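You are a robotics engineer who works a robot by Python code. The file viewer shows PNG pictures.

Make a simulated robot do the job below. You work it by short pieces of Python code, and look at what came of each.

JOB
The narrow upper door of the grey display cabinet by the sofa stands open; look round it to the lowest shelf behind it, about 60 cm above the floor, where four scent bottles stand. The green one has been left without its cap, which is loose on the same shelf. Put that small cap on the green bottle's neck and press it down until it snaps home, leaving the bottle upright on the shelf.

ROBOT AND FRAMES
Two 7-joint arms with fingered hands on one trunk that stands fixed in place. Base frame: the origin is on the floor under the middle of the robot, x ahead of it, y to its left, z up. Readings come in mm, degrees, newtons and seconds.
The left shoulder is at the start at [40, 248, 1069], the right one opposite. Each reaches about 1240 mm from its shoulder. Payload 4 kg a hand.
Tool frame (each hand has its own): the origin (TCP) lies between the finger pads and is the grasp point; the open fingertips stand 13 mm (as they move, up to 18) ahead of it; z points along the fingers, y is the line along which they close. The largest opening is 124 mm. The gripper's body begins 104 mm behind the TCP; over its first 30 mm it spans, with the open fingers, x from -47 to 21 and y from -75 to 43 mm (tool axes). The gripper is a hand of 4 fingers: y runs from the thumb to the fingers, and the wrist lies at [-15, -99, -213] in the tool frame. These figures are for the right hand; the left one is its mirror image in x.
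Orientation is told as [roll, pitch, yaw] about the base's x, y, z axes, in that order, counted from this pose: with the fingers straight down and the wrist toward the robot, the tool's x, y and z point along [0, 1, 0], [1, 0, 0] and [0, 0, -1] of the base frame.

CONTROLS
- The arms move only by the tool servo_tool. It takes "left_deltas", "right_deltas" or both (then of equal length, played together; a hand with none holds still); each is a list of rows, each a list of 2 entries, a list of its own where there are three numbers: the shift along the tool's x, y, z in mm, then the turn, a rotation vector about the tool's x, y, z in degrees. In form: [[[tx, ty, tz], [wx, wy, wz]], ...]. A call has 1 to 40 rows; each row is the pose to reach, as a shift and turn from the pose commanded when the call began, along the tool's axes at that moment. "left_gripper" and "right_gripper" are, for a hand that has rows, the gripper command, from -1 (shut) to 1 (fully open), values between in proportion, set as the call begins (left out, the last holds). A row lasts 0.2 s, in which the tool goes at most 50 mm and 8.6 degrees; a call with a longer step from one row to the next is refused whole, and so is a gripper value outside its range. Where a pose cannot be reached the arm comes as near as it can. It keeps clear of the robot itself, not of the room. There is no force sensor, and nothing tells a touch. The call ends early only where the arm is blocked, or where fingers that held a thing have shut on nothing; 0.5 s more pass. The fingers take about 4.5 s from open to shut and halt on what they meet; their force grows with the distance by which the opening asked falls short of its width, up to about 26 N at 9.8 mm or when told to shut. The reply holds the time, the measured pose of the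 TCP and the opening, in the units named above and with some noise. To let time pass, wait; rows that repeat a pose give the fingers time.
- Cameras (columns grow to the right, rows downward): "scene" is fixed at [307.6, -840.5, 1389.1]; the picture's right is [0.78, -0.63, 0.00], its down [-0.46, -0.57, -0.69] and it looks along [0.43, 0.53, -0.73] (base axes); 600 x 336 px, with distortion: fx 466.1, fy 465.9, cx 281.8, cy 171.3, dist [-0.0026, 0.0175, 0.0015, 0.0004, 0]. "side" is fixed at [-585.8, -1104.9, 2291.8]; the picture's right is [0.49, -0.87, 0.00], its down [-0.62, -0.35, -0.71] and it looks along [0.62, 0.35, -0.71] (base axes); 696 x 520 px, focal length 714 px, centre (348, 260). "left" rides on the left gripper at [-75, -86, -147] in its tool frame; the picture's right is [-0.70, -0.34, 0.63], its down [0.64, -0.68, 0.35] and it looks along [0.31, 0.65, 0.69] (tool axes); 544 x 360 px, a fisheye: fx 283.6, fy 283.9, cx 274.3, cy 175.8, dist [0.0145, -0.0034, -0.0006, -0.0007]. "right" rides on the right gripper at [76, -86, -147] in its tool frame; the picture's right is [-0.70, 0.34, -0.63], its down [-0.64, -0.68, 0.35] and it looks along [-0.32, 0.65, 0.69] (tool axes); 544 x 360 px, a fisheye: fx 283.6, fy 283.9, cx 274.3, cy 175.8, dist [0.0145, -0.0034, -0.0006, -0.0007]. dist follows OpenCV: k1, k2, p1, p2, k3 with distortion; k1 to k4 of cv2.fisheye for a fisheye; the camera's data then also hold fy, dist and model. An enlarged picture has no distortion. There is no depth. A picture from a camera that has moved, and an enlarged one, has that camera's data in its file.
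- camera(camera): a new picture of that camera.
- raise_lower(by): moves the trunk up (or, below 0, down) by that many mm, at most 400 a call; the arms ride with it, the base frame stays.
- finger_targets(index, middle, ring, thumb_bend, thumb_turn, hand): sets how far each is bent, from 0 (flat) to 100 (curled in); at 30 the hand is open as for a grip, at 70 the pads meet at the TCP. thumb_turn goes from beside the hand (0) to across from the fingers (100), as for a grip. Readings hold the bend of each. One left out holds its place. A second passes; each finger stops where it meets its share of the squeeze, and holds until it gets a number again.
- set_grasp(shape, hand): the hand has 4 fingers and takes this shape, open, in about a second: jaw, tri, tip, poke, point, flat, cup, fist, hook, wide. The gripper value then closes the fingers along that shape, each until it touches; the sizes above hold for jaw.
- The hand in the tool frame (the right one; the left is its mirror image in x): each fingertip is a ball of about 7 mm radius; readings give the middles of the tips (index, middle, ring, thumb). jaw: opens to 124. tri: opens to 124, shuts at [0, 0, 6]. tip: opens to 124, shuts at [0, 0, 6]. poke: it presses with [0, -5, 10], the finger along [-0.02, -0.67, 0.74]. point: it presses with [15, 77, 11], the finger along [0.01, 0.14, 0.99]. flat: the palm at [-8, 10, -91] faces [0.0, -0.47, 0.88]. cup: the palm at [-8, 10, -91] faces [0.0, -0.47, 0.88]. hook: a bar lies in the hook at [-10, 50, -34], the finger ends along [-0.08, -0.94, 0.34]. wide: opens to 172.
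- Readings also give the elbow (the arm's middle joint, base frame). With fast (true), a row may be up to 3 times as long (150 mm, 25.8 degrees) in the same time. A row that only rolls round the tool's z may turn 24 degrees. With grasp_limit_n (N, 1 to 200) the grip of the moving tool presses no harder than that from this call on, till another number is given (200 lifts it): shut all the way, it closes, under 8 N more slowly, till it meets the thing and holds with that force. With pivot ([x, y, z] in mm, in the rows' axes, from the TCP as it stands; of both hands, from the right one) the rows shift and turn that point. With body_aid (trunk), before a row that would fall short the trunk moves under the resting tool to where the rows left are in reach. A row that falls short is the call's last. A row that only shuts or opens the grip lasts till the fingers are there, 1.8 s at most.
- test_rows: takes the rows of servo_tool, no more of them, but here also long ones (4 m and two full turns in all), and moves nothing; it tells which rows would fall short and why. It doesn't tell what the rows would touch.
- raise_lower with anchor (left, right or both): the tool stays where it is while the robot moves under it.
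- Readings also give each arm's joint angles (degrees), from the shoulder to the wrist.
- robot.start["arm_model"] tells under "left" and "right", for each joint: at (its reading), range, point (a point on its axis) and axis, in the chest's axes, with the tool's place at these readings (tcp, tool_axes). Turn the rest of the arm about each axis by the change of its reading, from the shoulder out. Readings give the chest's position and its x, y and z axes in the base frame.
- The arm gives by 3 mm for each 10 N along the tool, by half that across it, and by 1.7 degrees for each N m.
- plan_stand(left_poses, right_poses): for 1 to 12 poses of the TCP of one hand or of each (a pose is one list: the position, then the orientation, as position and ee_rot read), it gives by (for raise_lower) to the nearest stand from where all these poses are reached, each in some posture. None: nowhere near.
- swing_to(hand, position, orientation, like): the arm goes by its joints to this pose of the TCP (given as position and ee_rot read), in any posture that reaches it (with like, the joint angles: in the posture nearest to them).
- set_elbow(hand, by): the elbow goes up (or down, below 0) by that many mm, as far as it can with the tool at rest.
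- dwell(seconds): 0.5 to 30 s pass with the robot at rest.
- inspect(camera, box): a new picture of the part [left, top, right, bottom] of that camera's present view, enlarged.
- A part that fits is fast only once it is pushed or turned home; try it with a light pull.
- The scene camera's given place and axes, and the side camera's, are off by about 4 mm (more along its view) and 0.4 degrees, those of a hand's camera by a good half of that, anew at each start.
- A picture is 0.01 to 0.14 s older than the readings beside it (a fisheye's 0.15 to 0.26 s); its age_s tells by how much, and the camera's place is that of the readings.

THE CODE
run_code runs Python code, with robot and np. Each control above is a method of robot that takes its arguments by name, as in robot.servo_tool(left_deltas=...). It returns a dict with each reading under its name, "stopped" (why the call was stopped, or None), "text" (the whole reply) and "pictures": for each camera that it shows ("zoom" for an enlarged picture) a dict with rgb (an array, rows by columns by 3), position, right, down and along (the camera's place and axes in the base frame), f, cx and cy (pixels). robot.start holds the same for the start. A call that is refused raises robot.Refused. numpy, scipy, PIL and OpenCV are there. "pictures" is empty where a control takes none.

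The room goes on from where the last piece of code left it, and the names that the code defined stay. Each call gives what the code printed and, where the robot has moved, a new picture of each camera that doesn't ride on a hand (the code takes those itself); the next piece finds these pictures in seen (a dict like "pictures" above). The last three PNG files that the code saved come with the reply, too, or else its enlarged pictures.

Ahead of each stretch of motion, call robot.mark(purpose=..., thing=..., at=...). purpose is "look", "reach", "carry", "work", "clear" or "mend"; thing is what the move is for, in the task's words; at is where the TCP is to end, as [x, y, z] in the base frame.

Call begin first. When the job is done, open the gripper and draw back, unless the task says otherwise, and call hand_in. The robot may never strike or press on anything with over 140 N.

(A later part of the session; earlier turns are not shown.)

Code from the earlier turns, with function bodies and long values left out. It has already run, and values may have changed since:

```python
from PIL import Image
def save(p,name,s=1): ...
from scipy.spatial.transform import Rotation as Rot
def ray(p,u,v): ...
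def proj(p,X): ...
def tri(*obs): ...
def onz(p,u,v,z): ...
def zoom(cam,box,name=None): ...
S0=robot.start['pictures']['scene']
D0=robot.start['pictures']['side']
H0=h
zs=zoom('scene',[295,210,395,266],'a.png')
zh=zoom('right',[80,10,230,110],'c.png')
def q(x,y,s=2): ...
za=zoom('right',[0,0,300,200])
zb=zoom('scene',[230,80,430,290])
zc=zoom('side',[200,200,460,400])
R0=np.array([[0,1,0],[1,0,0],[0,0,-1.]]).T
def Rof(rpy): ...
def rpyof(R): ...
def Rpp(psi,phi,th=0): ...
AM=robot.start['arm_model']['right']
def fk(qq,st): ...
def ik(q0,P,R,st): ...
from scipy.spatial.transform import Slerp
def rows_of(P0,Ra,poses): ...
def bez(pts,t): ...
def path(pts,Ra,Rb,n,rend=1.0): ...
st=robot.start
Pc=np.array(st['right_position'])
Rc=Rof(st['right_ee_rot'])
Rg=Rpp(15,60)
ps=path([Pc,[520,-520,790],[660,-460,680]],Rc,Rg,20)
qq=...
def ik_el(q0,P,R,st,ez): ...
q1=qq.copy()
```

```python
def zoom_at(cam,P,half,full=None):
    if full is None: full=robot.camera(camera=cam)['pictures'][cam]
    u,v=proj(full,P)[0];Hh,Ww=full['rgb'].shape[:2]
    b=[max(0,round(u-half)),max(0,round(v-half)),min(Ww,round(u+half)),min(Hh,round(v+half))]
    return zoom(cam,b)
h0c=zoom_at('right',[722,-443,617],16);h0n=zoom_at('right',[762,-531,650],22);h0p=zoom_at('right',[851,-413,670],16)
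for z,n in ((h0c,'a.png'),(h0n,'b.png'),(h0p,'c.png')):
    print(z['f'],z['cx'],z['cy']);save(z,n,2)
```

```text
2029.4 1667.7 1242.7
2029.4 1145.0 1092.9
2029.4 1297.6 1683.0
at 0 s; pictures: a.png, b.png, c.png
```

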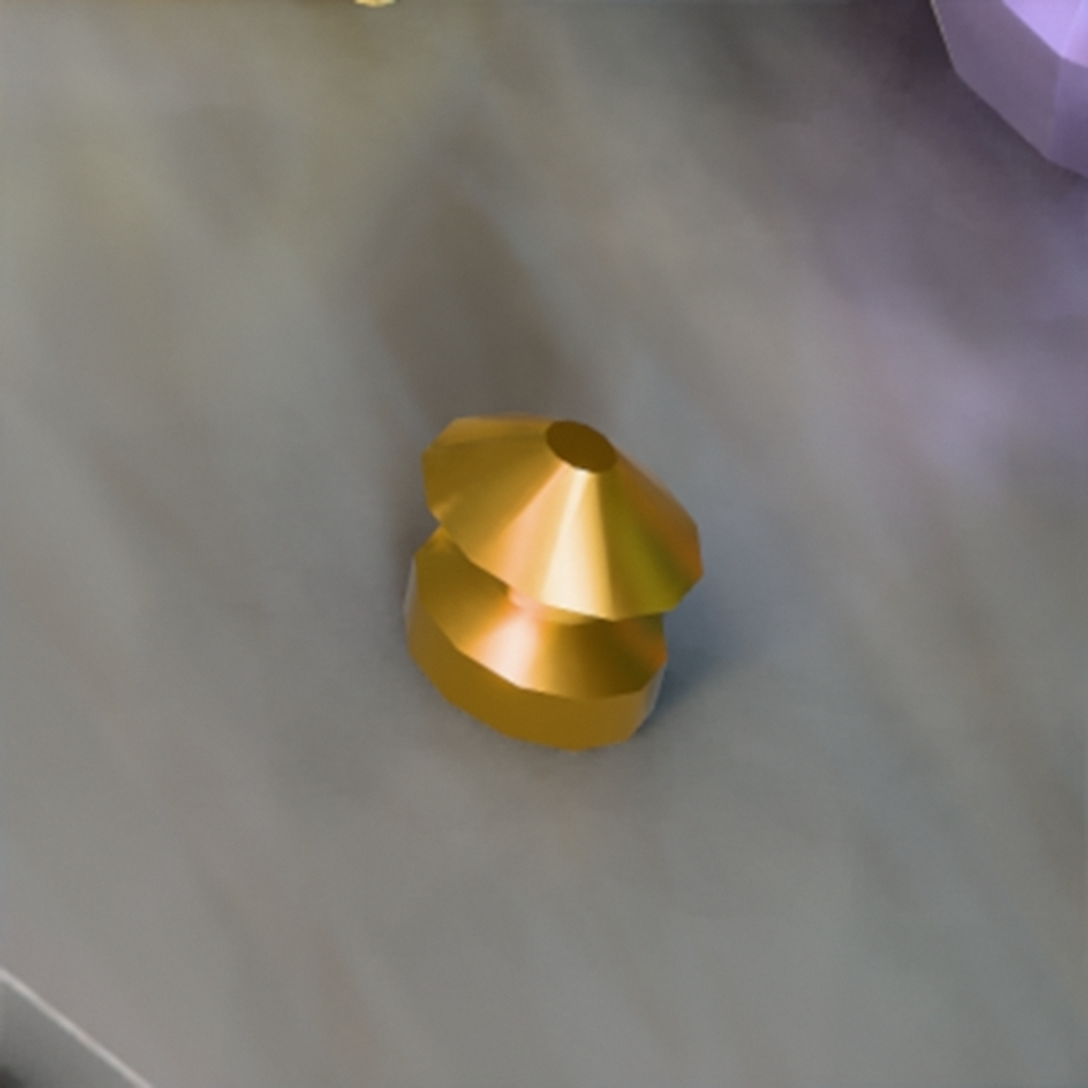

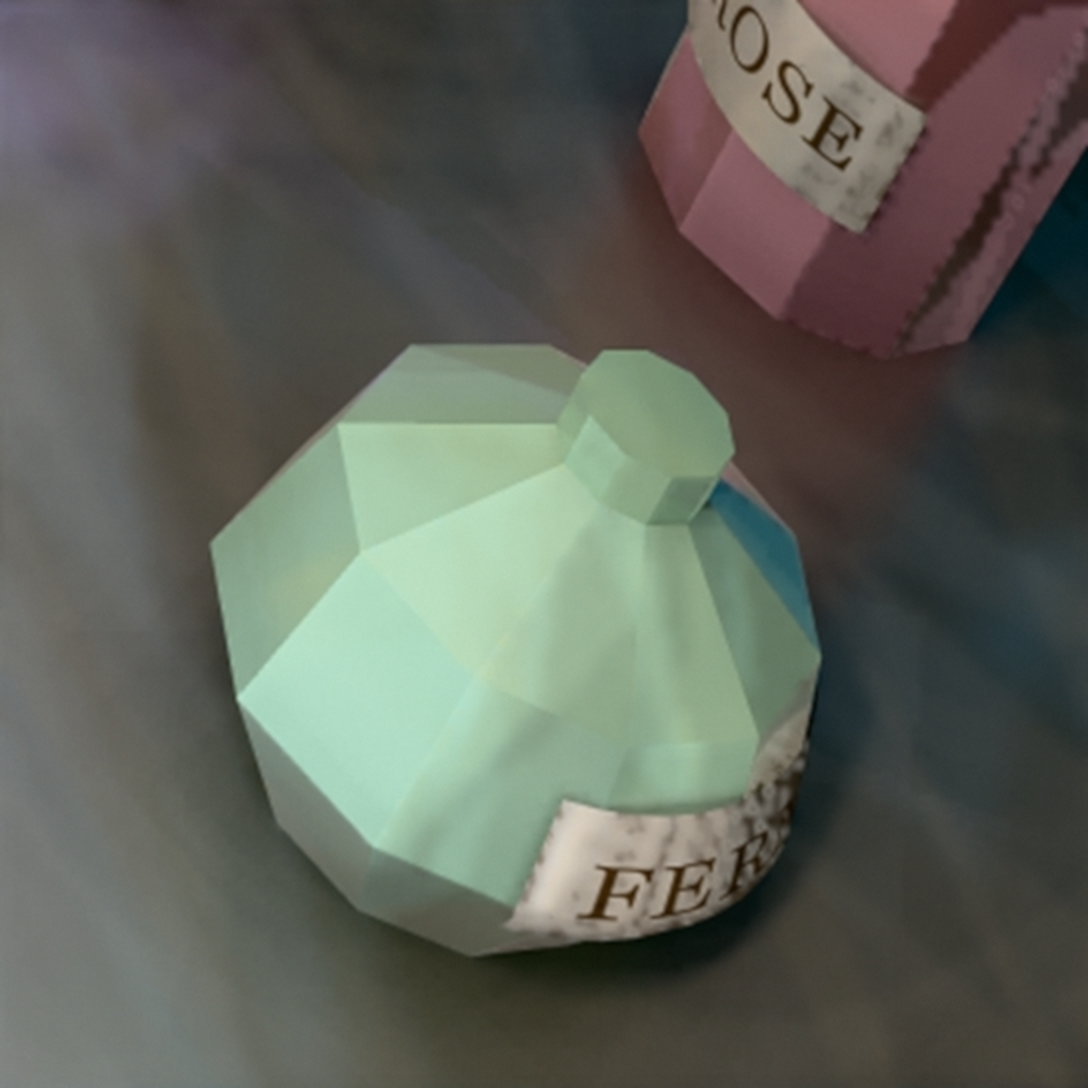

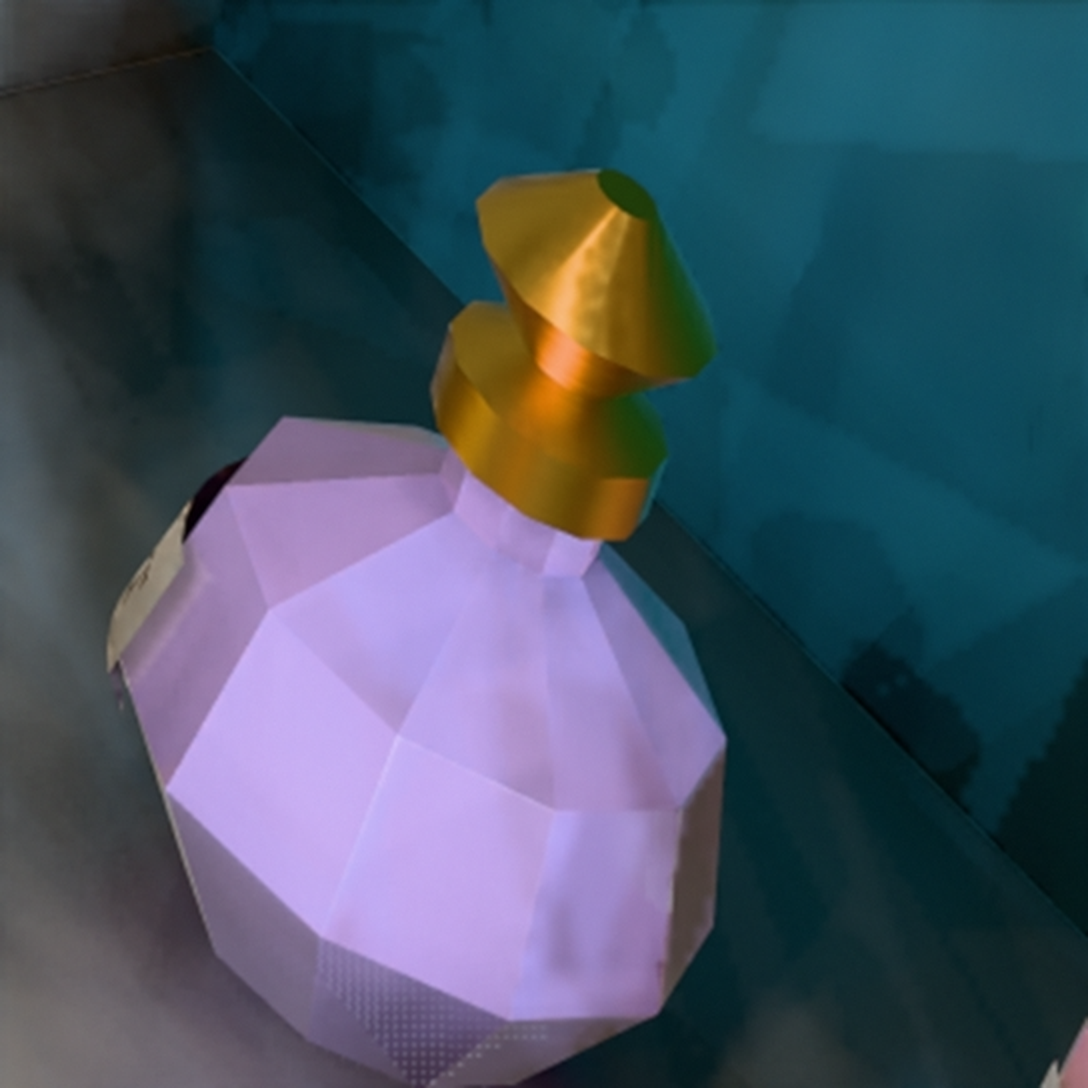

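```python
from scipy.optimize import least_squares
def ringfit(p,C,pts):
    def f(x):
        o=[]
        for u,v in pts:
            a,d=ray(p,*q(u,v));X=a+d*(C[2]+x[1]-a[2])/d[2];o.append(np.linalg.norm(X[:2]-C[:2])-x[0])
        return o
    s=least_squares(f,[12,-15]);return s.x.round(1),np.abs(s.fun).max().round(2)
C=onz(h0c,*q(581,447),634);print(C)
print('diamond',ringfit(h0c,C,[(457,418),(423,456),(429,507),(473,562),(541,602),(613,619),(672,609),(703,574),(697,524)]))
print('skirt top',ringfit(h0c,C,[(413,557),(420,604),(459,652),(521,686),(588,699),(642,689),(667,658)]))
print('skirt bot',ringfit(h0c,C,[(403,608),(410,652),(447,700),(511,736),(575,750),(628,738),(655,708)]))
C=onz(zs,*q(286,161),634);print(C)
print('diamond',ringfit(zs,C,[(216,178),(215,207),(232,234),(262,252),(300,254),(334,241),(352,215),(352,187),(232,156)]))
print('skirt top',ringfit(zs,C,[(216,255),(230,280),(258,296),(293,298),(324,285),(340,262),(340,238)]))
print('skirt bot',ringfit(zs,C,[(216,282),(229,307),(256,322),(290,324),(319,313),(336,290)]))
C=onz(h0n,*q(659,414),674);print(C)
print('neck top',ringfit(h0n,C,[(603,351),(644,350),(691,373),(725,411),(734,452),(715,477),(673,477),(626,454),(592,416),(583,376)]))
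print('neck bot',ringfit(h0n,C,[(557,423),(565,463),(599,501),(646,524),(689,524)]))
print('shoulder',ringfit(h0n,C,[(412,345),(338,423),(360,553),(474,675),(629,745),(755,737),(821,656)]))
print('belly',ringfit(h0n,C,[(210,544),(238,699),(374,847)]))
C=onz(h0p,*q(627,194),705);print(C)
print('diamond',ringfit(h0p,C,[(477,203),(486,250),(527,305),(589,355),(651,380),(698,374),(717,345)]))
print('skirt top',ringfit(h0p,C,[(450,323),(457,363),(495,412),(548,455),(604,478),(647,476),(666,453)]))
print('skirt bot',ringfit(h0p,C,[(432,388),(438,428),(475,475),(528,516),(584,539),(627,538)]))
print('neck bot',ringfit(h0p,C,[(440,476),(453,514),(493,553),(543,576),(585,574)]))
print('shoulder',ringfit(h0p,C,[(283,417),(229,487),(271,608),(400,735),(555,809),(679,808),(725,738)]))
```

```text
[ 722.  -441.9  634. ]
diamond (array([12.1, -9.9]), np.float64(0.11))
skirt top (array([ 11.1, -24. ]), np.float64(0.25))
skirt bot (array([ 11.1, -31.8]), np.float64(0.11))
[ 720.6 -445.1  634. ]
diamond (array([ 12.1, -10.3]), np.float64(0.24))
skirt top (array([ 11. , -24.6]), np.float64(0.08))
skirt bot (array([ 10.7, -32.7]), np.float64(0.23))
[ 763.8 -530.3  674. ]
neck top (array([8. , 0.1]), np.float64(0.21))
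neck bot (array([ 8.1, -7.7]), np.float64(0.19))
shoulder (array([ 26.1, -21.9]), np.float64(0.3))
belly (array([ 32.3, -47.2]), np.float64(0.04))
[ 850.3 -410.9  705. ]
diamond (array([ 12. , -10.6]), np.float64(0.24))
skirt top (array([ 11. , -24.4]), np.float64(0.24))
skirt bot (array([ 11.1, -32.3]), np.float64(0.15))
neck bot (array([  8. , -41.1]), np.float64(0.22))
shoulder (array([ 26.2, -54.8]), np.float64(0.17))
at 0 s; pictures: none, as the robot has not moved
```

```python
robot.mark(purpose='reach',thing='the small cap',at=[716,-446,619])
r=robot.set_grasp(shape='tip',hand='right');print(r['text'])
H1=robot.camera(camera='right')['pictures']['right'];save(H1,'a.png',2)
```

```text
clock: 0.9
left_position: [736.4, -89.3, 893.0]
left_ee_rot: [0.1, 0.1, 0.0]
left_grip_width: 123.4
left_shape: jaw
left_bend: [30.0, 30.0, 30.0, 30.0, 98.0]
left_fingertips: [[-8.3, 69.2, 4.6], [8.9, 69.1, 5.0], [25.8, 70.4, 0.2], [0.2, -68.9, 1.1]]
left_joint angles: [74.9, 13.3, -57.4, 103.8, 33.2, -107.1, 63.0]
left_elbow: [517.4, 338.3, 883.2]
right_position: [500.7, -711.9, 871.0]
right_ee_rot: [0.2, 0.2, 0.0]
right_grip_width: 123.2
right_shape: tip
right_bend: [30.0, 91.0, 94.0, 31.0, 98.0]
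right_fingertips: [[0.3, 68.7, 5.1], [-7.6, -7.8, -54.3], [-23.7, -9.6, -63.6], [0.1, -68.9, 1.1]]
right_joint angles: [35.1, 119.4, -47.3, 115.7, 103.3, -27.6, 6.9]
right_elbow: [-40.4, -714.4, 1287.7]
trunk travel left (down, up): [-232.0, 246.0]
chest position: [5.1, -4.9, 1073.1]
chest axes: [[0.9889, 0.0007, -0.1488], [0.0, 1.0, 0.0042], [0.1488, -0.0041, 0.9889]]
at 1 s; pictures: scene, side, a.png
```

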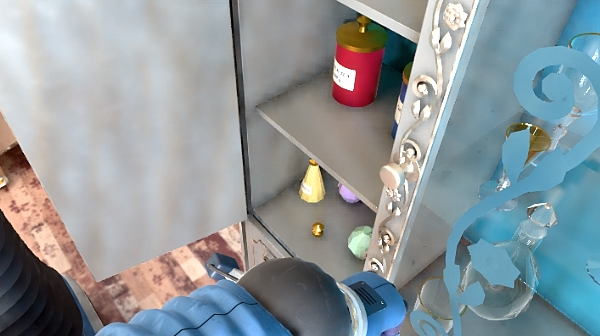

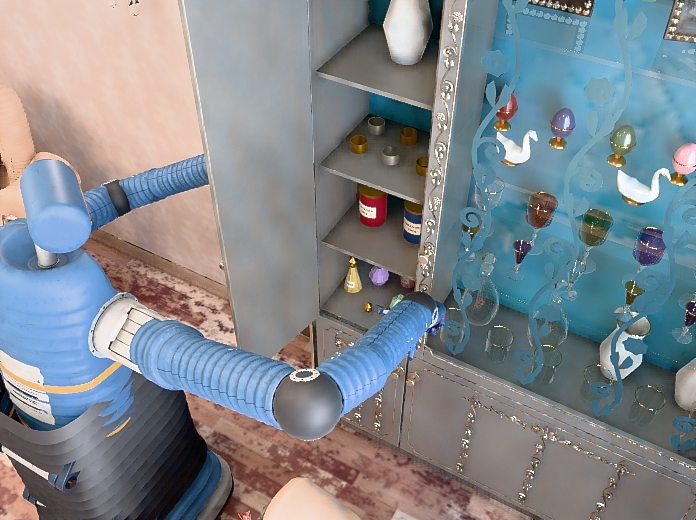

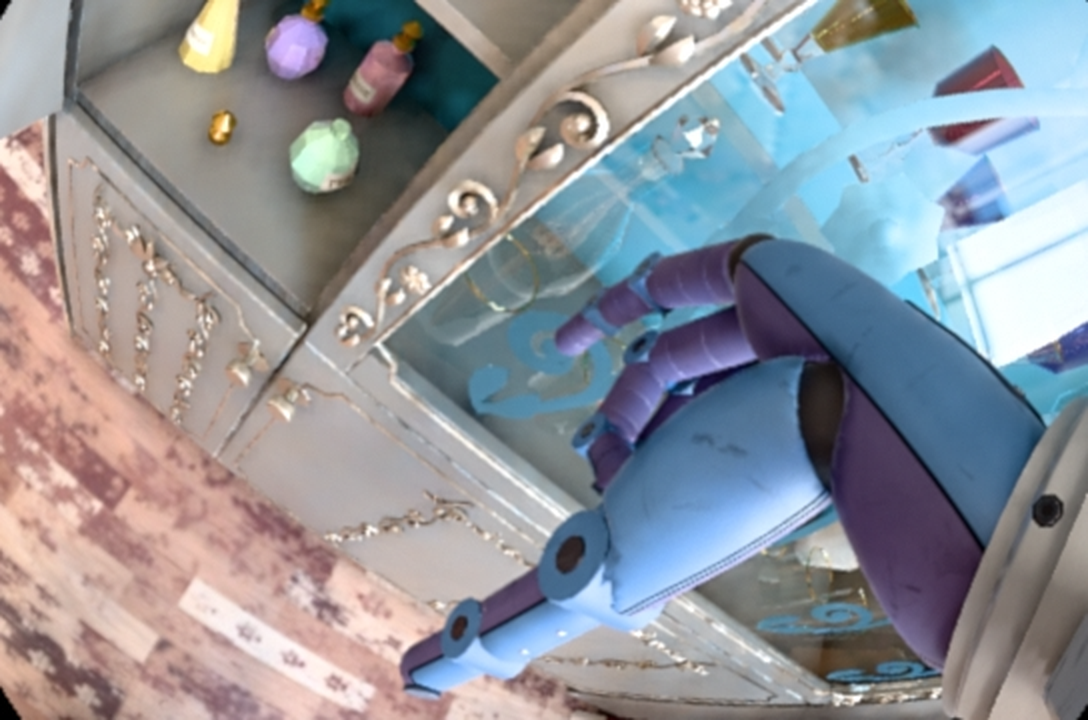

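```python
from PIL import ImageDraw
def draw(p,name,pts=(),lines=(),s=2,col=(255,0,0)):
    im=Image.fromarray(np.asarray(p['rgb']).astype(np.uint8));im=im.resize((im.width*s,im.height*s),Image.LANCZOS);d=ImageDraw.Draw(im)
    if len(pts):
        for u,v in (proj(p,pts)+.5)*s-.5: d.ellipse([u-3,v-3,u+3,v+3],outline=col,width=2)
    for L in lines: d.line([tuple(x) for x in (proj(p,L)+.5)*s-.5],fill=col,width=1)
    if name: im.save(name)
    return im
cam=Pc+Rc@[76,-86,-147]
a=zoom_at('scene',cam,35,S0);b=zoom_at('side',Pc+Rc@[20,-30,-100],50,D0)
ax=[[cam,cam+20*H1[k]] for k in('right','down','along')]
draw(a,'a.png',[cam],ax);draw(b,'b.png',[cam]+[Pc+Rc@t for t in r['right_fingertips']],ax)
c=zoom_at('right',Pc+Rc@[-10,15,-30],70,H1);draw(c,'c.png',[Pc+Rc@t for t in r['right_fingertips']]+[Pc+Rc@[-28,30,-30]])
print(a['f'],b['f'])
```

```text
2213.5 3714.6
at 1 s; pictures: a.png, b.png, c.png
```

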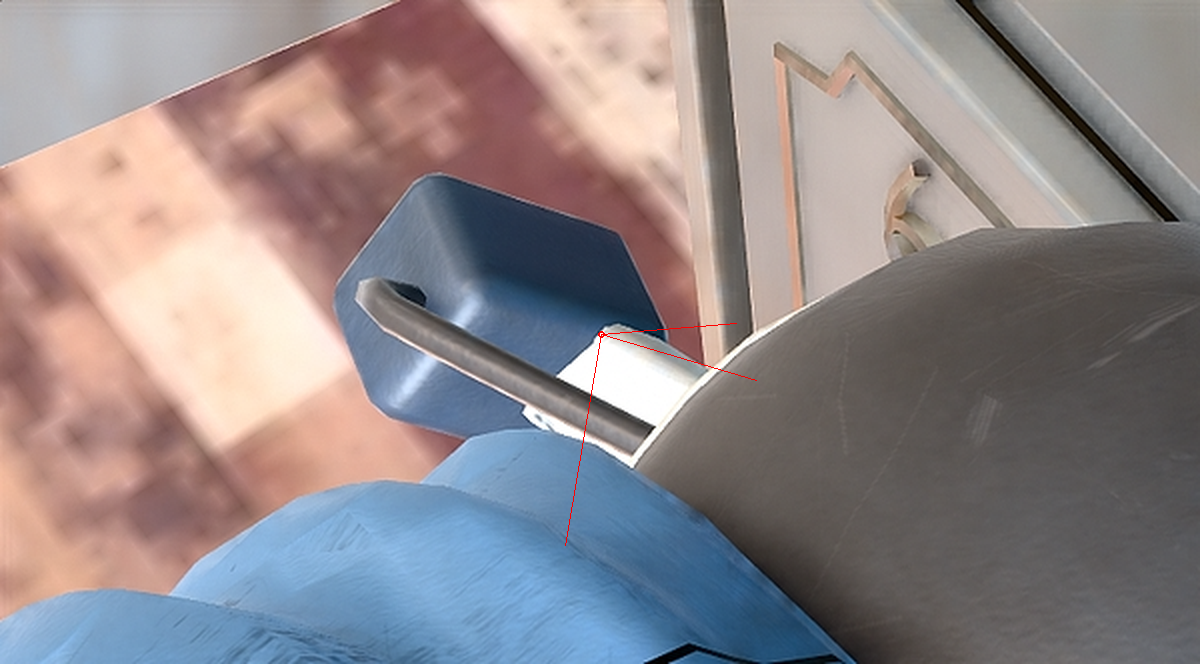

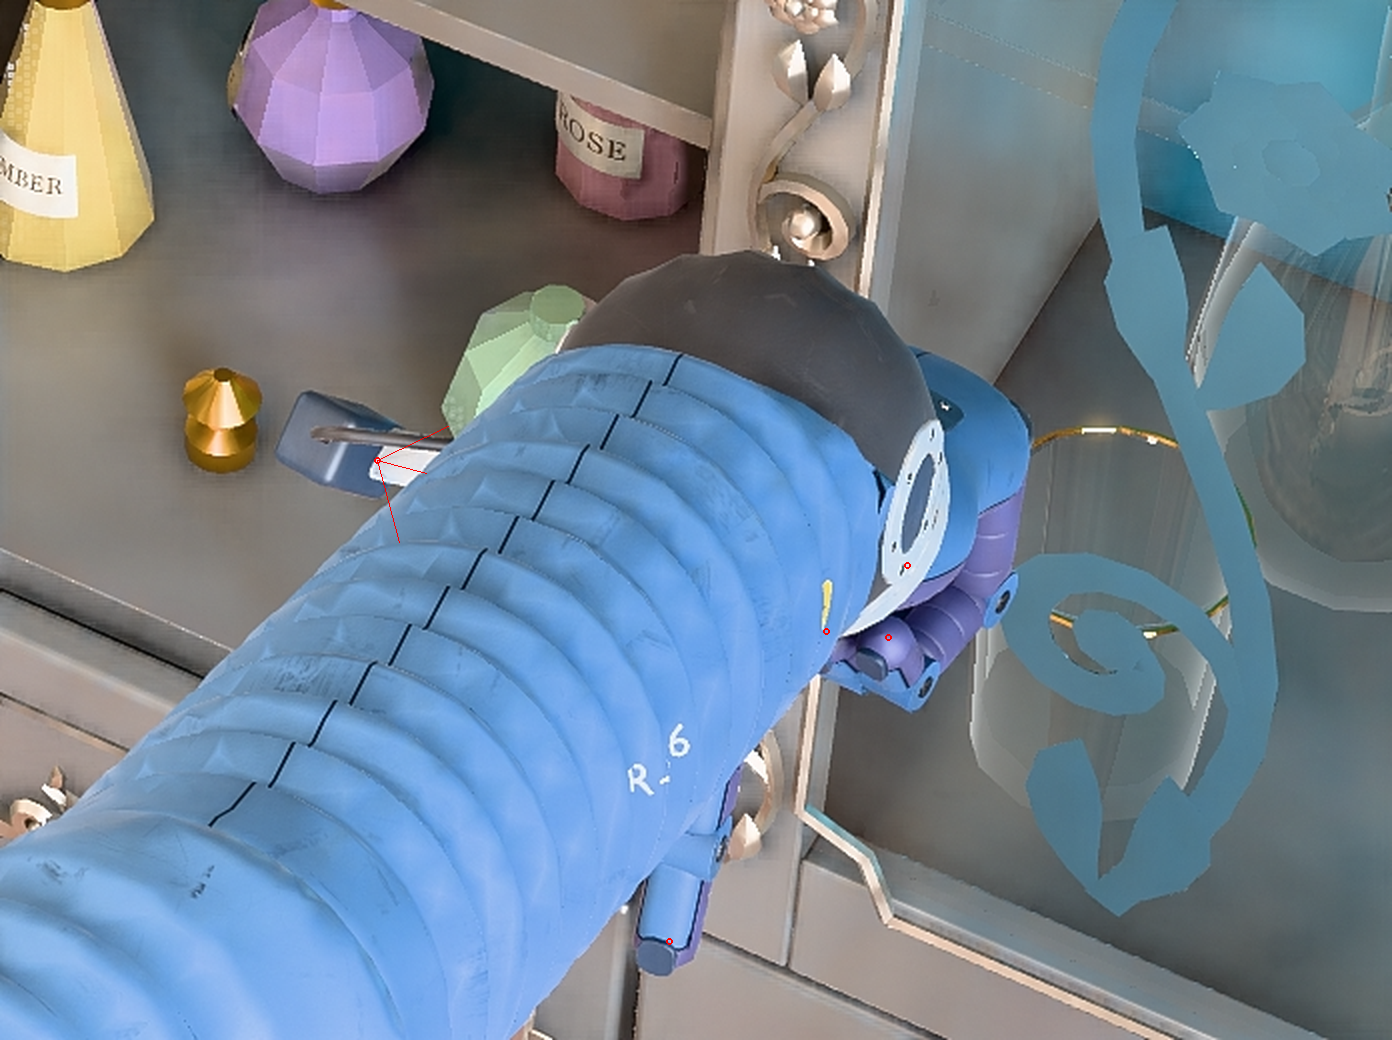

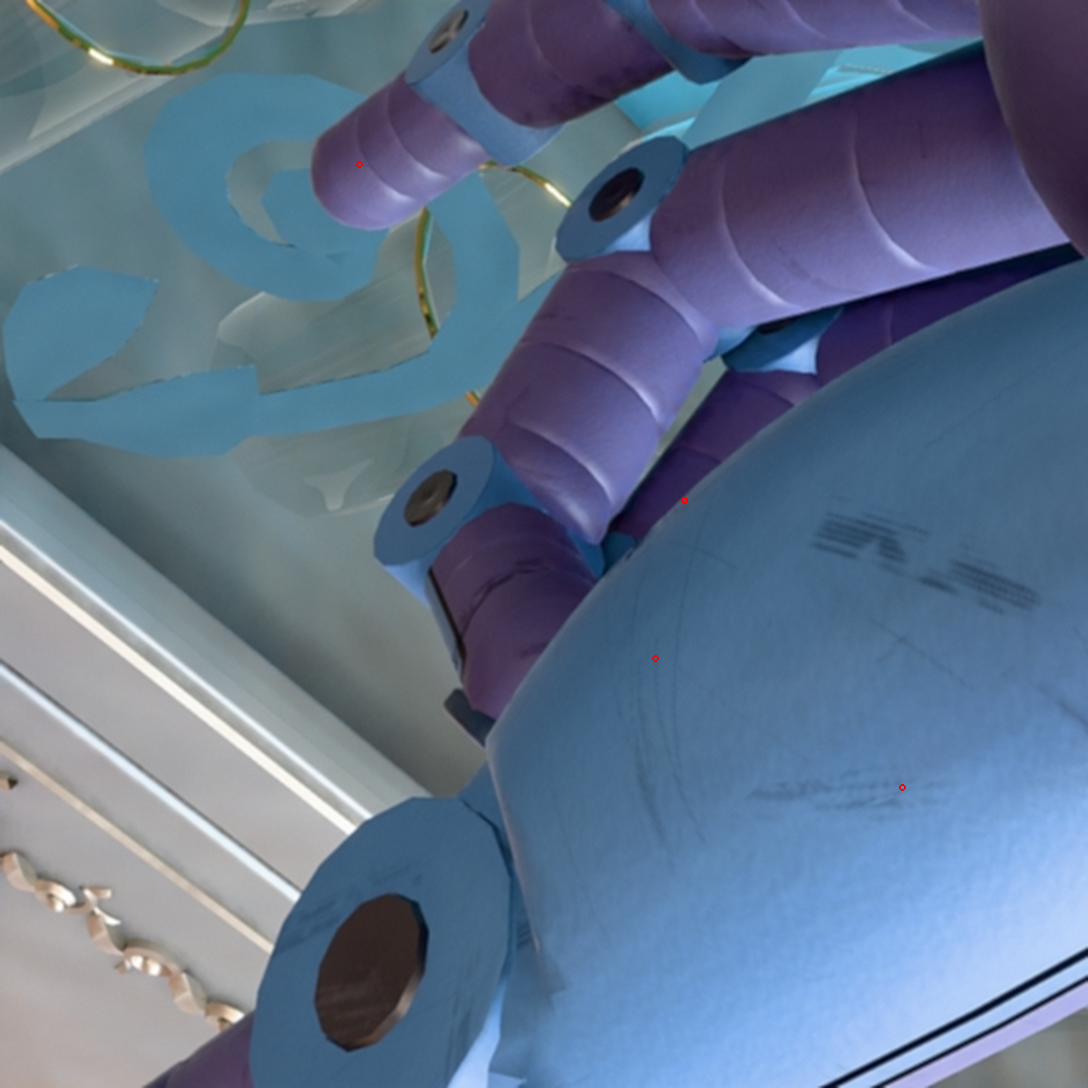

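```python
def on_tool_x(p,u,v,x,P,R):
    o,d=ray(p,u,v);o=R.T@(o-P);d=R.T@d;return (o+d*(x-o[0])/d[0]).round(1)
for uv in [(1003,600),(926,687)]: print('ring',on_tool_x(b,*q(*uv),-34,Pc,Rc))
for uv in [(617,194),(431,497)]: print('middle',on_tool_x(c,*q(*uv),0,Pc,Rc))
for phi in (48,52,55):
    R=Rpp(48,phi);P=np.array([763,-531,674+14+6])-R@[0,0,6];cm=P+R@[76,-86,-147]
    print(phi,'cam',cm.round(),np.hypot(675-cm[0],863-cm[2]).round(),'wrist',(P+R@[-15,-99,-213]).round(),'knuckle',(P+R@[0,50,-70]).round(),(P+R@[-40,45,-100]).round())
st=r
Rg=Rpp(25,52)
Pg=np.array([722,-443,616.])-Rg@[0,0,6]
Ppre=Pg-Rg@[0,0,55]+[0,0,10];print(Pg,Ppre)
ps=path([Pc,[530,-540,790],Ppre],Rc,Rg,20)
qq=st['right_joint angles']
for P,R in ps[1::2]:
    qq=ik(qq,P,R,st);_,_,pts=fk(qq,st);print(P.round(),qq.round(),'elb',pts[3].round(),'wr',pts[5].round(),'cam',(P+R@[76,-86,-147]).round())
print(robot.test_rows(right_deltas=rows_of(Pc,Rc,ps+[(Pg,Rg),(np.array([735,-470,700.]),Rg),(np.array([760,-535,692.]),Rpp(45,52))]))['text'])
```

```text
ring [-34.   41.6 -30.2]
ring [-34.   -8.  -49.8]
middle [  0.   38.9 -42.9]
middle [  0.    8.  -32.1]
48 cam [ 657. -520.  853.] 21.0 wrist [ 574. -593.  829.] knuckle [ 762. -606.  745.] [ 726. -640.  735.]
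52 cam [ 650. -528.  848.] 29.0 wrist [ 568. -600.  817.] knuckle [ 760. -609.  741.] [ 724. -641.  728.]
55 cam [ 644. -534.  844.] 36.0 wrist [ 564. -604.  807.] knuckle [ 759. -611.  738.] [ 723. -643.  722.]
[ 717.71491831 -444.99816641  619.69396885] [ 678.43500278 -463.31469183  663.55534999]
[ 502. -702.  867.] [ 34. 119. -47. 116. 102. -26.  10.] elb [ -34. -717. 1285.] wr [ 400. -720. 1078.] cam [ 417. -628. 1015.]
[ 508. -677.  854.] [ 30. 120. -46. 119.  94. -20.  25.] elb [ -22. -713. 1298.] wr [ 396. -699. 1060.] cam [ 423. -605. 1003.]
[ 519. -642.  834.] [ 29. 118. -47. 122.  71. -17.  56.] elb [ -13. -720. 1285.] wr [ 393. -668. 1031.] cam [ 433. -573.  985.]
[ 536. -603.  808.] [ 42. 110. -56. 125.  50. -25.  81.] elb [ -24. -748. 1203.] wr [ 393. -630.  993.] cam [ 449. -538.  960.]
[ 560. -564.  779.] [ 52. 103. -66. 128.  32. -33. 104.] elb [  -7. -763. 1140.] wr [ 399. -589.  949.] cam [ 471. -503.  931.]
[ 589. -529.  747.] [ 56.  96. -73. 128.  17. -40. 126.] elb [  30. -769. 1093.] wr [ 412. -547.  902.] cam [ 498. -473.  900.]
[ 620. -501.  716.] [ 56.  90. -76. 127.   7. -48. 143.] elb [  75. -768. 1050.] wr [ 431. -508.  857.] cam [ 526. -448.  868.]
[ 649. -480.  689.] [ 55.  84. -77. 124.   1. -54. 154.] elb [ 114. -761. 1011.] wr [ 452. -477.  819.] cam [ 553. -430.  841.]
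[ 670. -468.  671.] [ 54.  79. -77. 122.  -2. -58. 161.] elb [ 141. -753.  982.] wr [ 469. -456.  793.] cam [ 572. -418.  821.]
[ 678. -463.  664.] [ 54.  78. -77. 121.  -3. -59. 163.] elb [ 150. -749.  972.] wr [ 476. -449.  783.] cam [ 580. -415.  814.]
every row is in reach
right fingertips at the last pose, as now bent (base frame): [[811.0, -581.0, 692.0], [721.0, -563.0, 722.0], [707.0, -574.0, 715.0], [712.0, -486.0, 694.0]]
at 1 s; pictures: scene, side
```

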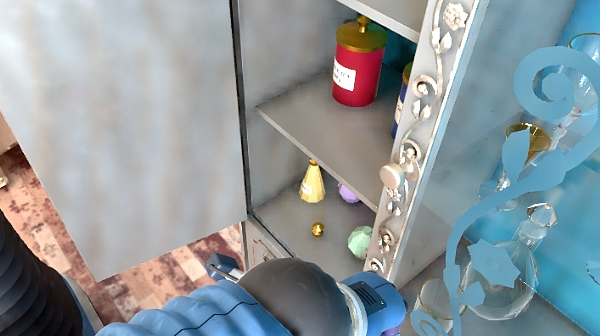

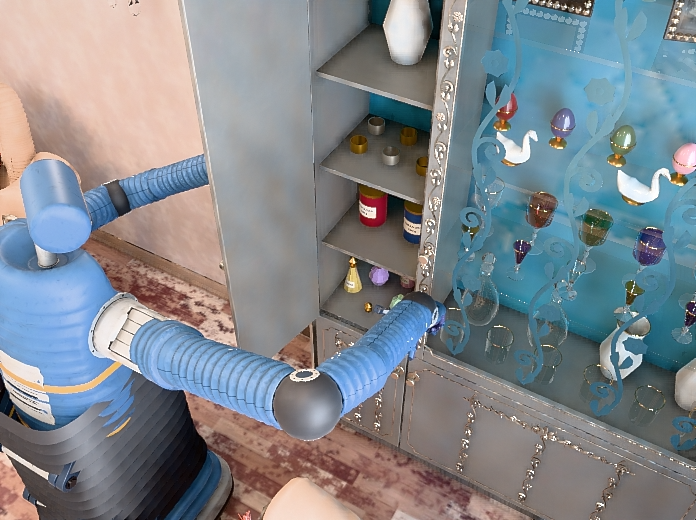

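```python
for uv in [(830,660),(1020,500)]: print('divider right face',onz(zb,*q(*uv),601))
Rg=Rpp(22,60)
Pg=np.array([722,-443,616.])-Rg@[0,0,6]
Ppre=Pg-Rg@[0,0,55]+[0,0,15];print(Pg,Ppre)
ps=path([Pc,[530,-540,790],Ppre],Rc,Rg,21)
print(robot.test_rows(right_deltas=rows_of(Pc,Rc,ps+[(Pg,Rg),(np.array([735,-470,700.]),Rg),(np.array([758,-532,692.]),Rpp(12,60))]))['text'])
```

```text
divider right face [ 760.1 -640.2  601. ]
divider right face [ 944.1 -640.6  601. ]
[ 717.18221137 -444.94651296  619.        ] [ 673.01914891 -462.78954841  661.5       ]
every row is in reach
right fingertips at the last pose, as now bent (base frame): [[776.0, -599.0, 693.0], [707.0, -535.0, 715.0], [690.0, -536.0, 706.0], [745.0, -465.0, 694.0]]
at 1 s; pictures: scene, side
```

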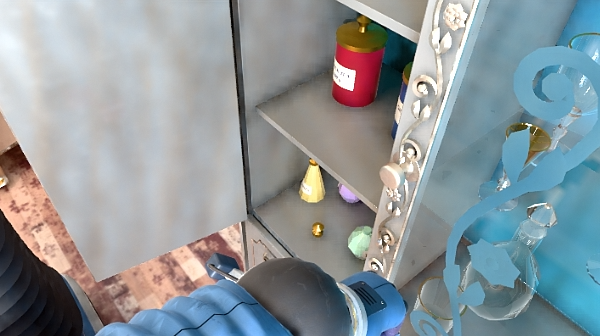

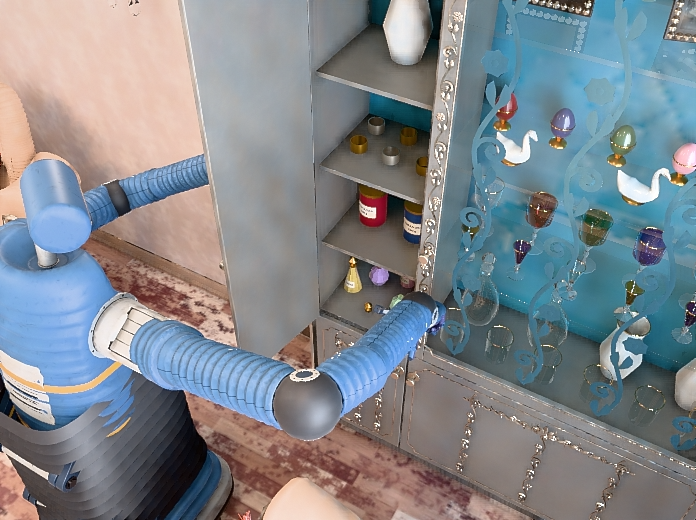

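```python
def show(r):
    print({k:r[k] for k in r if k.startswith('right') or k in('stopped','clock')})
def go(poses,grip=None,**kw):
    global Pc,Rc,st
    a=dict(right_deltas=rows_of(Pc,Rc,poses),**kw)
    if grip is not None:a['right_gripper']=grip
    st=robot.servo_tool(**a)
    if st['stopped'] is None: Pc,Rc=np.array(poses[-1][0],float),poses[-1][1]
    else: print(st['text']);Pc,Rc=np.array(st['right_position']),Rof(st['right_ee_rot'])
    show(st);print('cmd',Pc.round(1),rpyof(Rc).round(1),'rot err',np.degrees(Rot.from_matrix(Rof(st['right_ee_rot'])@Rc.T).as_rotvec()).round(2))
    return st
r=go(ps,grip=-0.26)
print(r['text'][:300], r['pictures'].keys())
H2=robot.camera(camera='right')['pictures']['right'];save(H2,'a.png',2)
```

```text
{'stopped': None, 'clock': 6.5, 'right_position': [673.3, -461.9, 664.3], 'right_ee_rot': [59.8, -0.1, -67.9], 'right_grip_width': 46.4, 'right_shape': 'tip', 'right_bend': [55.0, 93.0, 95.0, 55.0, 100.0], 'right_fingertips': [[0.2, 29.7, 4.3], [-9.1, -7.2, -58.3], [-24.0, -9.9, -67.1], [1.2, -31.8, 6.4]], 'right_joint angles': [39.6, 76.7, -65.1, 122.0, -12.8, -61.5, 172.1], 'right_elbow': [131.4, -744.7, 949.5], "right joints allow a turn about the tool's z of": [110.0, -160.0]}
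cmd [ 673.  -462.8  661.5] [ 60.   0. -68.] rot err [-0.17  0.15  0.1 ]
clock: 6.5
left_position: [736.3, -89.3, 893.1]
left_ee_rot: [0.1, 0.1, 0.0]
left_grip_width: 123.4
left_shape: jaw
left_bend: [30.0, 30.0, 30.0, 30.0, 98.0]
left_fingertips: [[-8.3, 69.2, 4.6], [8.9, 69.1, 5.0], [25.8, 70.4, 0.2], [0.2, -68.9, 1.1]]
left_joint angles: [74.8, 13.2, -57.5, 103.8, 33. dict_keys([])
at 6 s; pictures: scene, side, a.png
```

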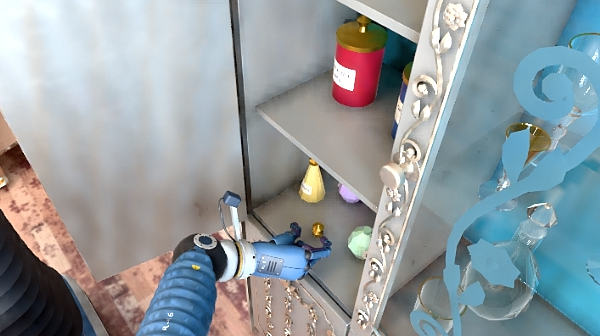

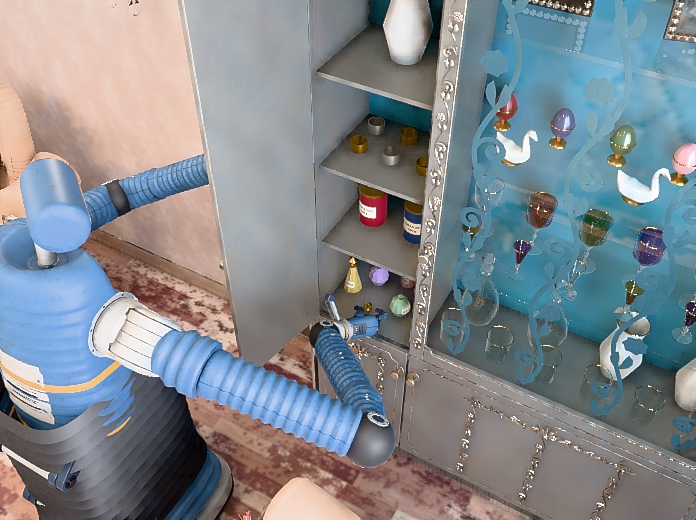

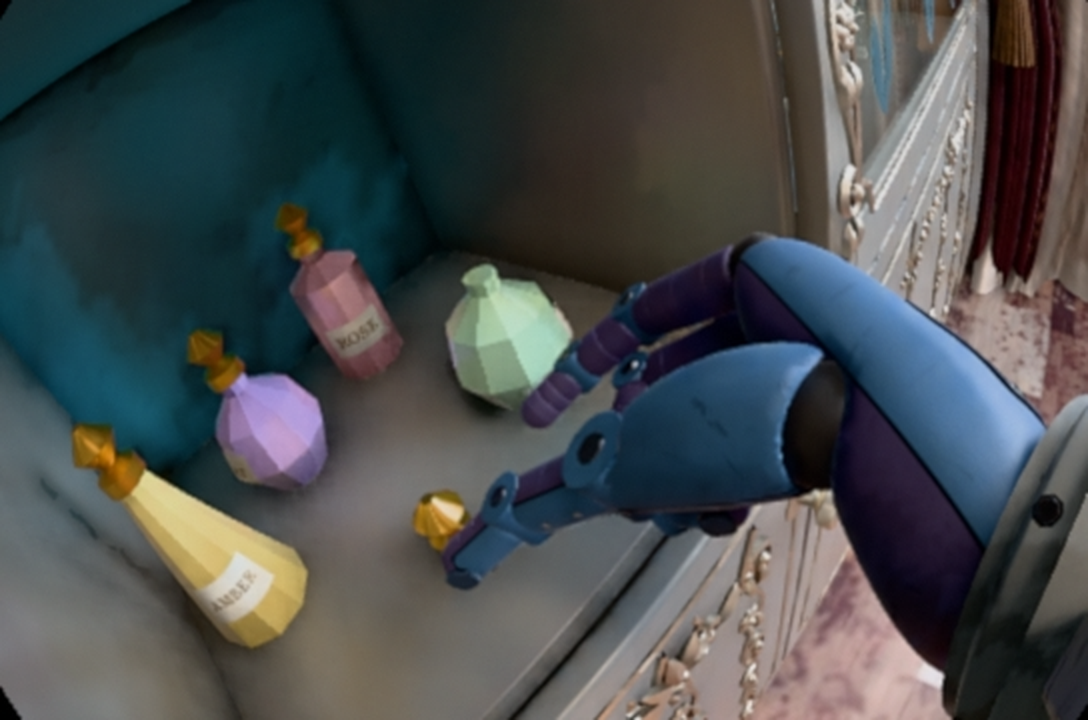

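```python
def state(n=8):
    rs=[robot.camera(camera='right') for i in range(n)]
    P=np.mean([x['right_position'] for x in rs],0);e=np.mean([x['right_ee_rot'] for x in rs],0)
    T=np.mean([x['right_fingertips'] for x in rs],0)
    print('P',P.round(2),'sd',np.std([x['right_position'] for x in rs],0).round(2),'rot',e.round(2),'tips',T[[0,3]].round(1).tolist(),rs[-1]['right_grip_width'],'clock',rs[-1]['clock'])
    return dict(P=P,R=Rof(e),T=T,pic=rs[-1]['pictures']['right'],r=rs[-1])
s2=state()
tips=s2['P']+s2['T']@s2['R'].T
h2c=zoom_at('right',[722,-443,622],25,H2);h2n=zoom_at('right',[762,-531,660],25,H2);h2p=zoom_at('right',[851,-413,690],25,H2)
print(h2c['position'],h2n['position'],h2p['position'],H2['position'],h2c['along'],h2n['along'])
draw(h2c,'a.png',[[722,-441.9,634],tips[3]]);draw(h2n,'b.png',[[763.8,-530.3,674]]);draw(h2p,'c.png',[[850.3,-410.9,705]])
```

```text
Traceback (most recent call last):
  File "code15", line 8, in <module>
    s2=state()
  File "code15", line 4, in state
    P=np.mean([x['right_position'] for x in rs],0);e=np.mean([x['right_ee_rot'] for x in rs],0)
               ~^^^^^^^^^^^^^^^^^^
KeyError: 'right_position'
at 6 s; pictures: none, as the robot has not moved
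```

```python
s2s=zoom_at('scene',[700,-465,645],28,S0);s2d=zoom_at('side',[720,-480,645],43,D0);h2t=zoom_at('right',s2['P'],62,H2)
pp=[[722,-441.9,634],[763.8,-530.3,674],tips[0],tips[3]]
draw(s2s,'a.png',pp);draw(s2d,'b.png',pp);draw(h2t,'c.png',pp)
```

```text
Traceback (most recent call last):
  File "code16", line 2, in <module>
    s2s=zoom_at('scene',[700,-465,645],28,S0);s2d=zoom_at('side',[720,-480,645],43,D0);h2t=zoom_at('right',s2['P'],62,H2)
                                                                                                           ^^
NameError: name 's2' is not defined
at 6 s; pictures: 042_zoom.png, 043_zoom.png
```

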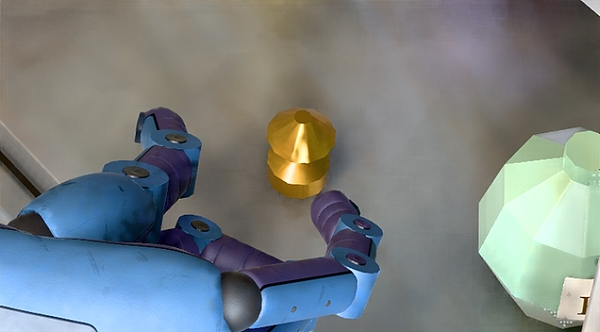

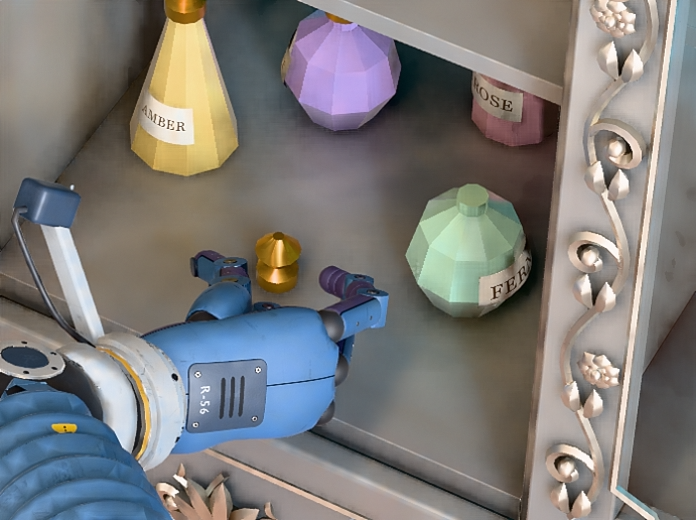

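```python
x=robot.camera(camera='right');print(x['text'])
def state():
    return dict(P=np.array(st['right_position']),R=Rof(st['right_ee_rot']),T=np.array(st['right_fingertips']))
s2=state()
tips=s2['P']+s2['T']@s2['R'].T
h2c=zoom_at('right',[722,-443,622],25,H2);h2n=zoom_at('right',[762,-531,660],25,H2);h2p=zoom_at('right',[851,-413,690],25,H2)
print(h2c['position'],h2n['position'],h2p['position'],H2['position'],h2c['along'],h2n['along'])
print(s2['R'].T@(H2['position']-s2['P']),Rof(robot.start['right_ee_rot']).T@(H0['position']-robot.start['right_position']))
draw(h2c,'a.png',[[722,-441.9,634],tips[3]]);draw(h2n,'b.png',[[763.8,-530.3,674]]);draw(h2p,'c.png',[[850.3,-410.9,705]])
```

```text
taken
[ 557.6 -416.   804.2] [ 557.6 -416.   804.2] [ 557.6 -416.   804.2] [ 557.6 -416.   804.2] [ 0.6535 -0.4389 -0.6167] [ 0.6535 -0.4389 -0.6167]
[  75.80475218  -85.81250889 -148.1727467 ] [  75.56316066  -87.48138909 -146.33265293]
at 6 s; pictures: a.png, b.png, c.png
```

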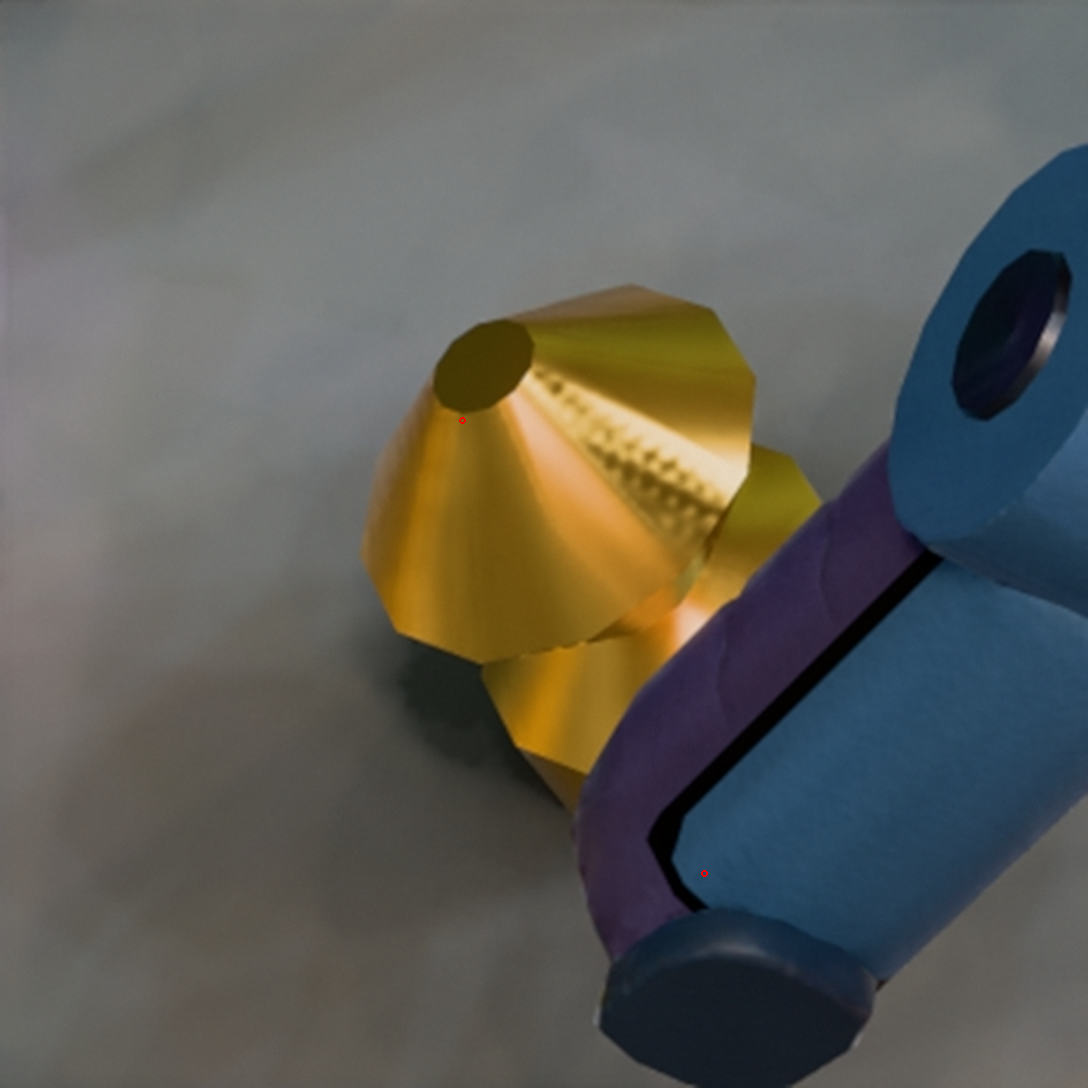

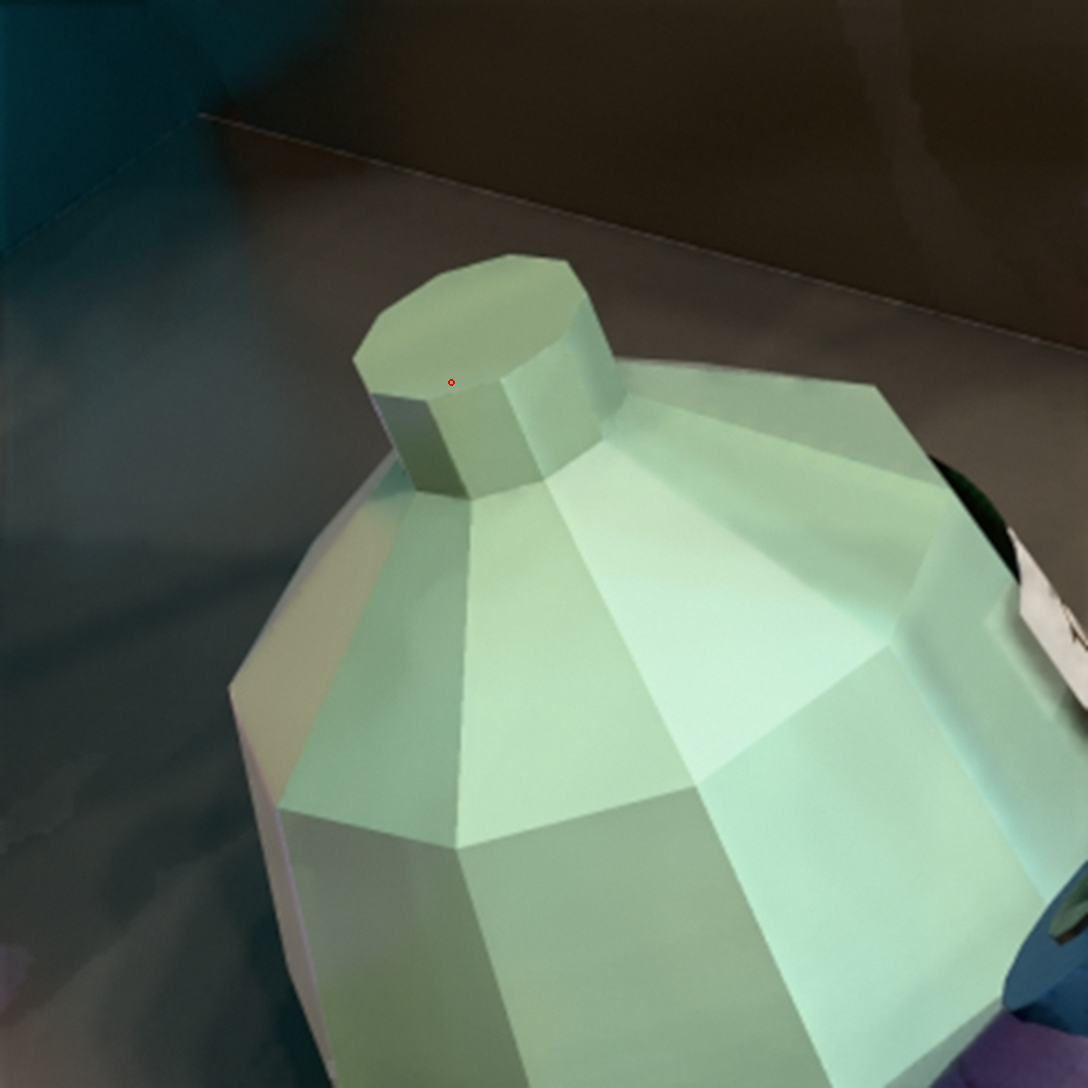

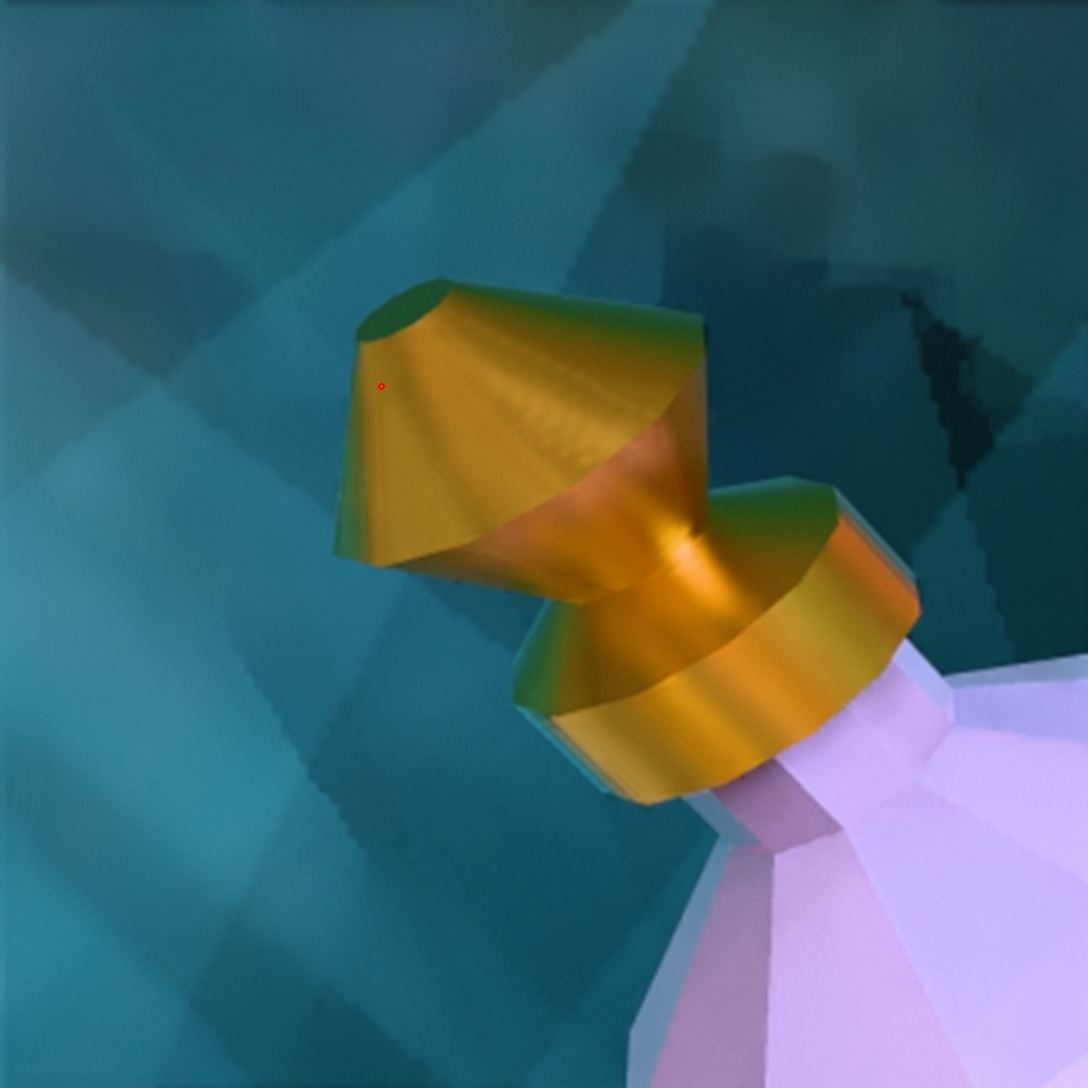

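```python
h2t=zoom_at('right',s2['P'],62,H2)
pp=[[722,-441.9,634],[763.8,-530.3,674],tips[0],tips[3]]
draw(s2s,'a.png',pp);draw(s2d,'b.png',pp);draw(h2t,'c.png',pp)
```

```text
at 6 s; pictures: a.png, b.png, c.png
```

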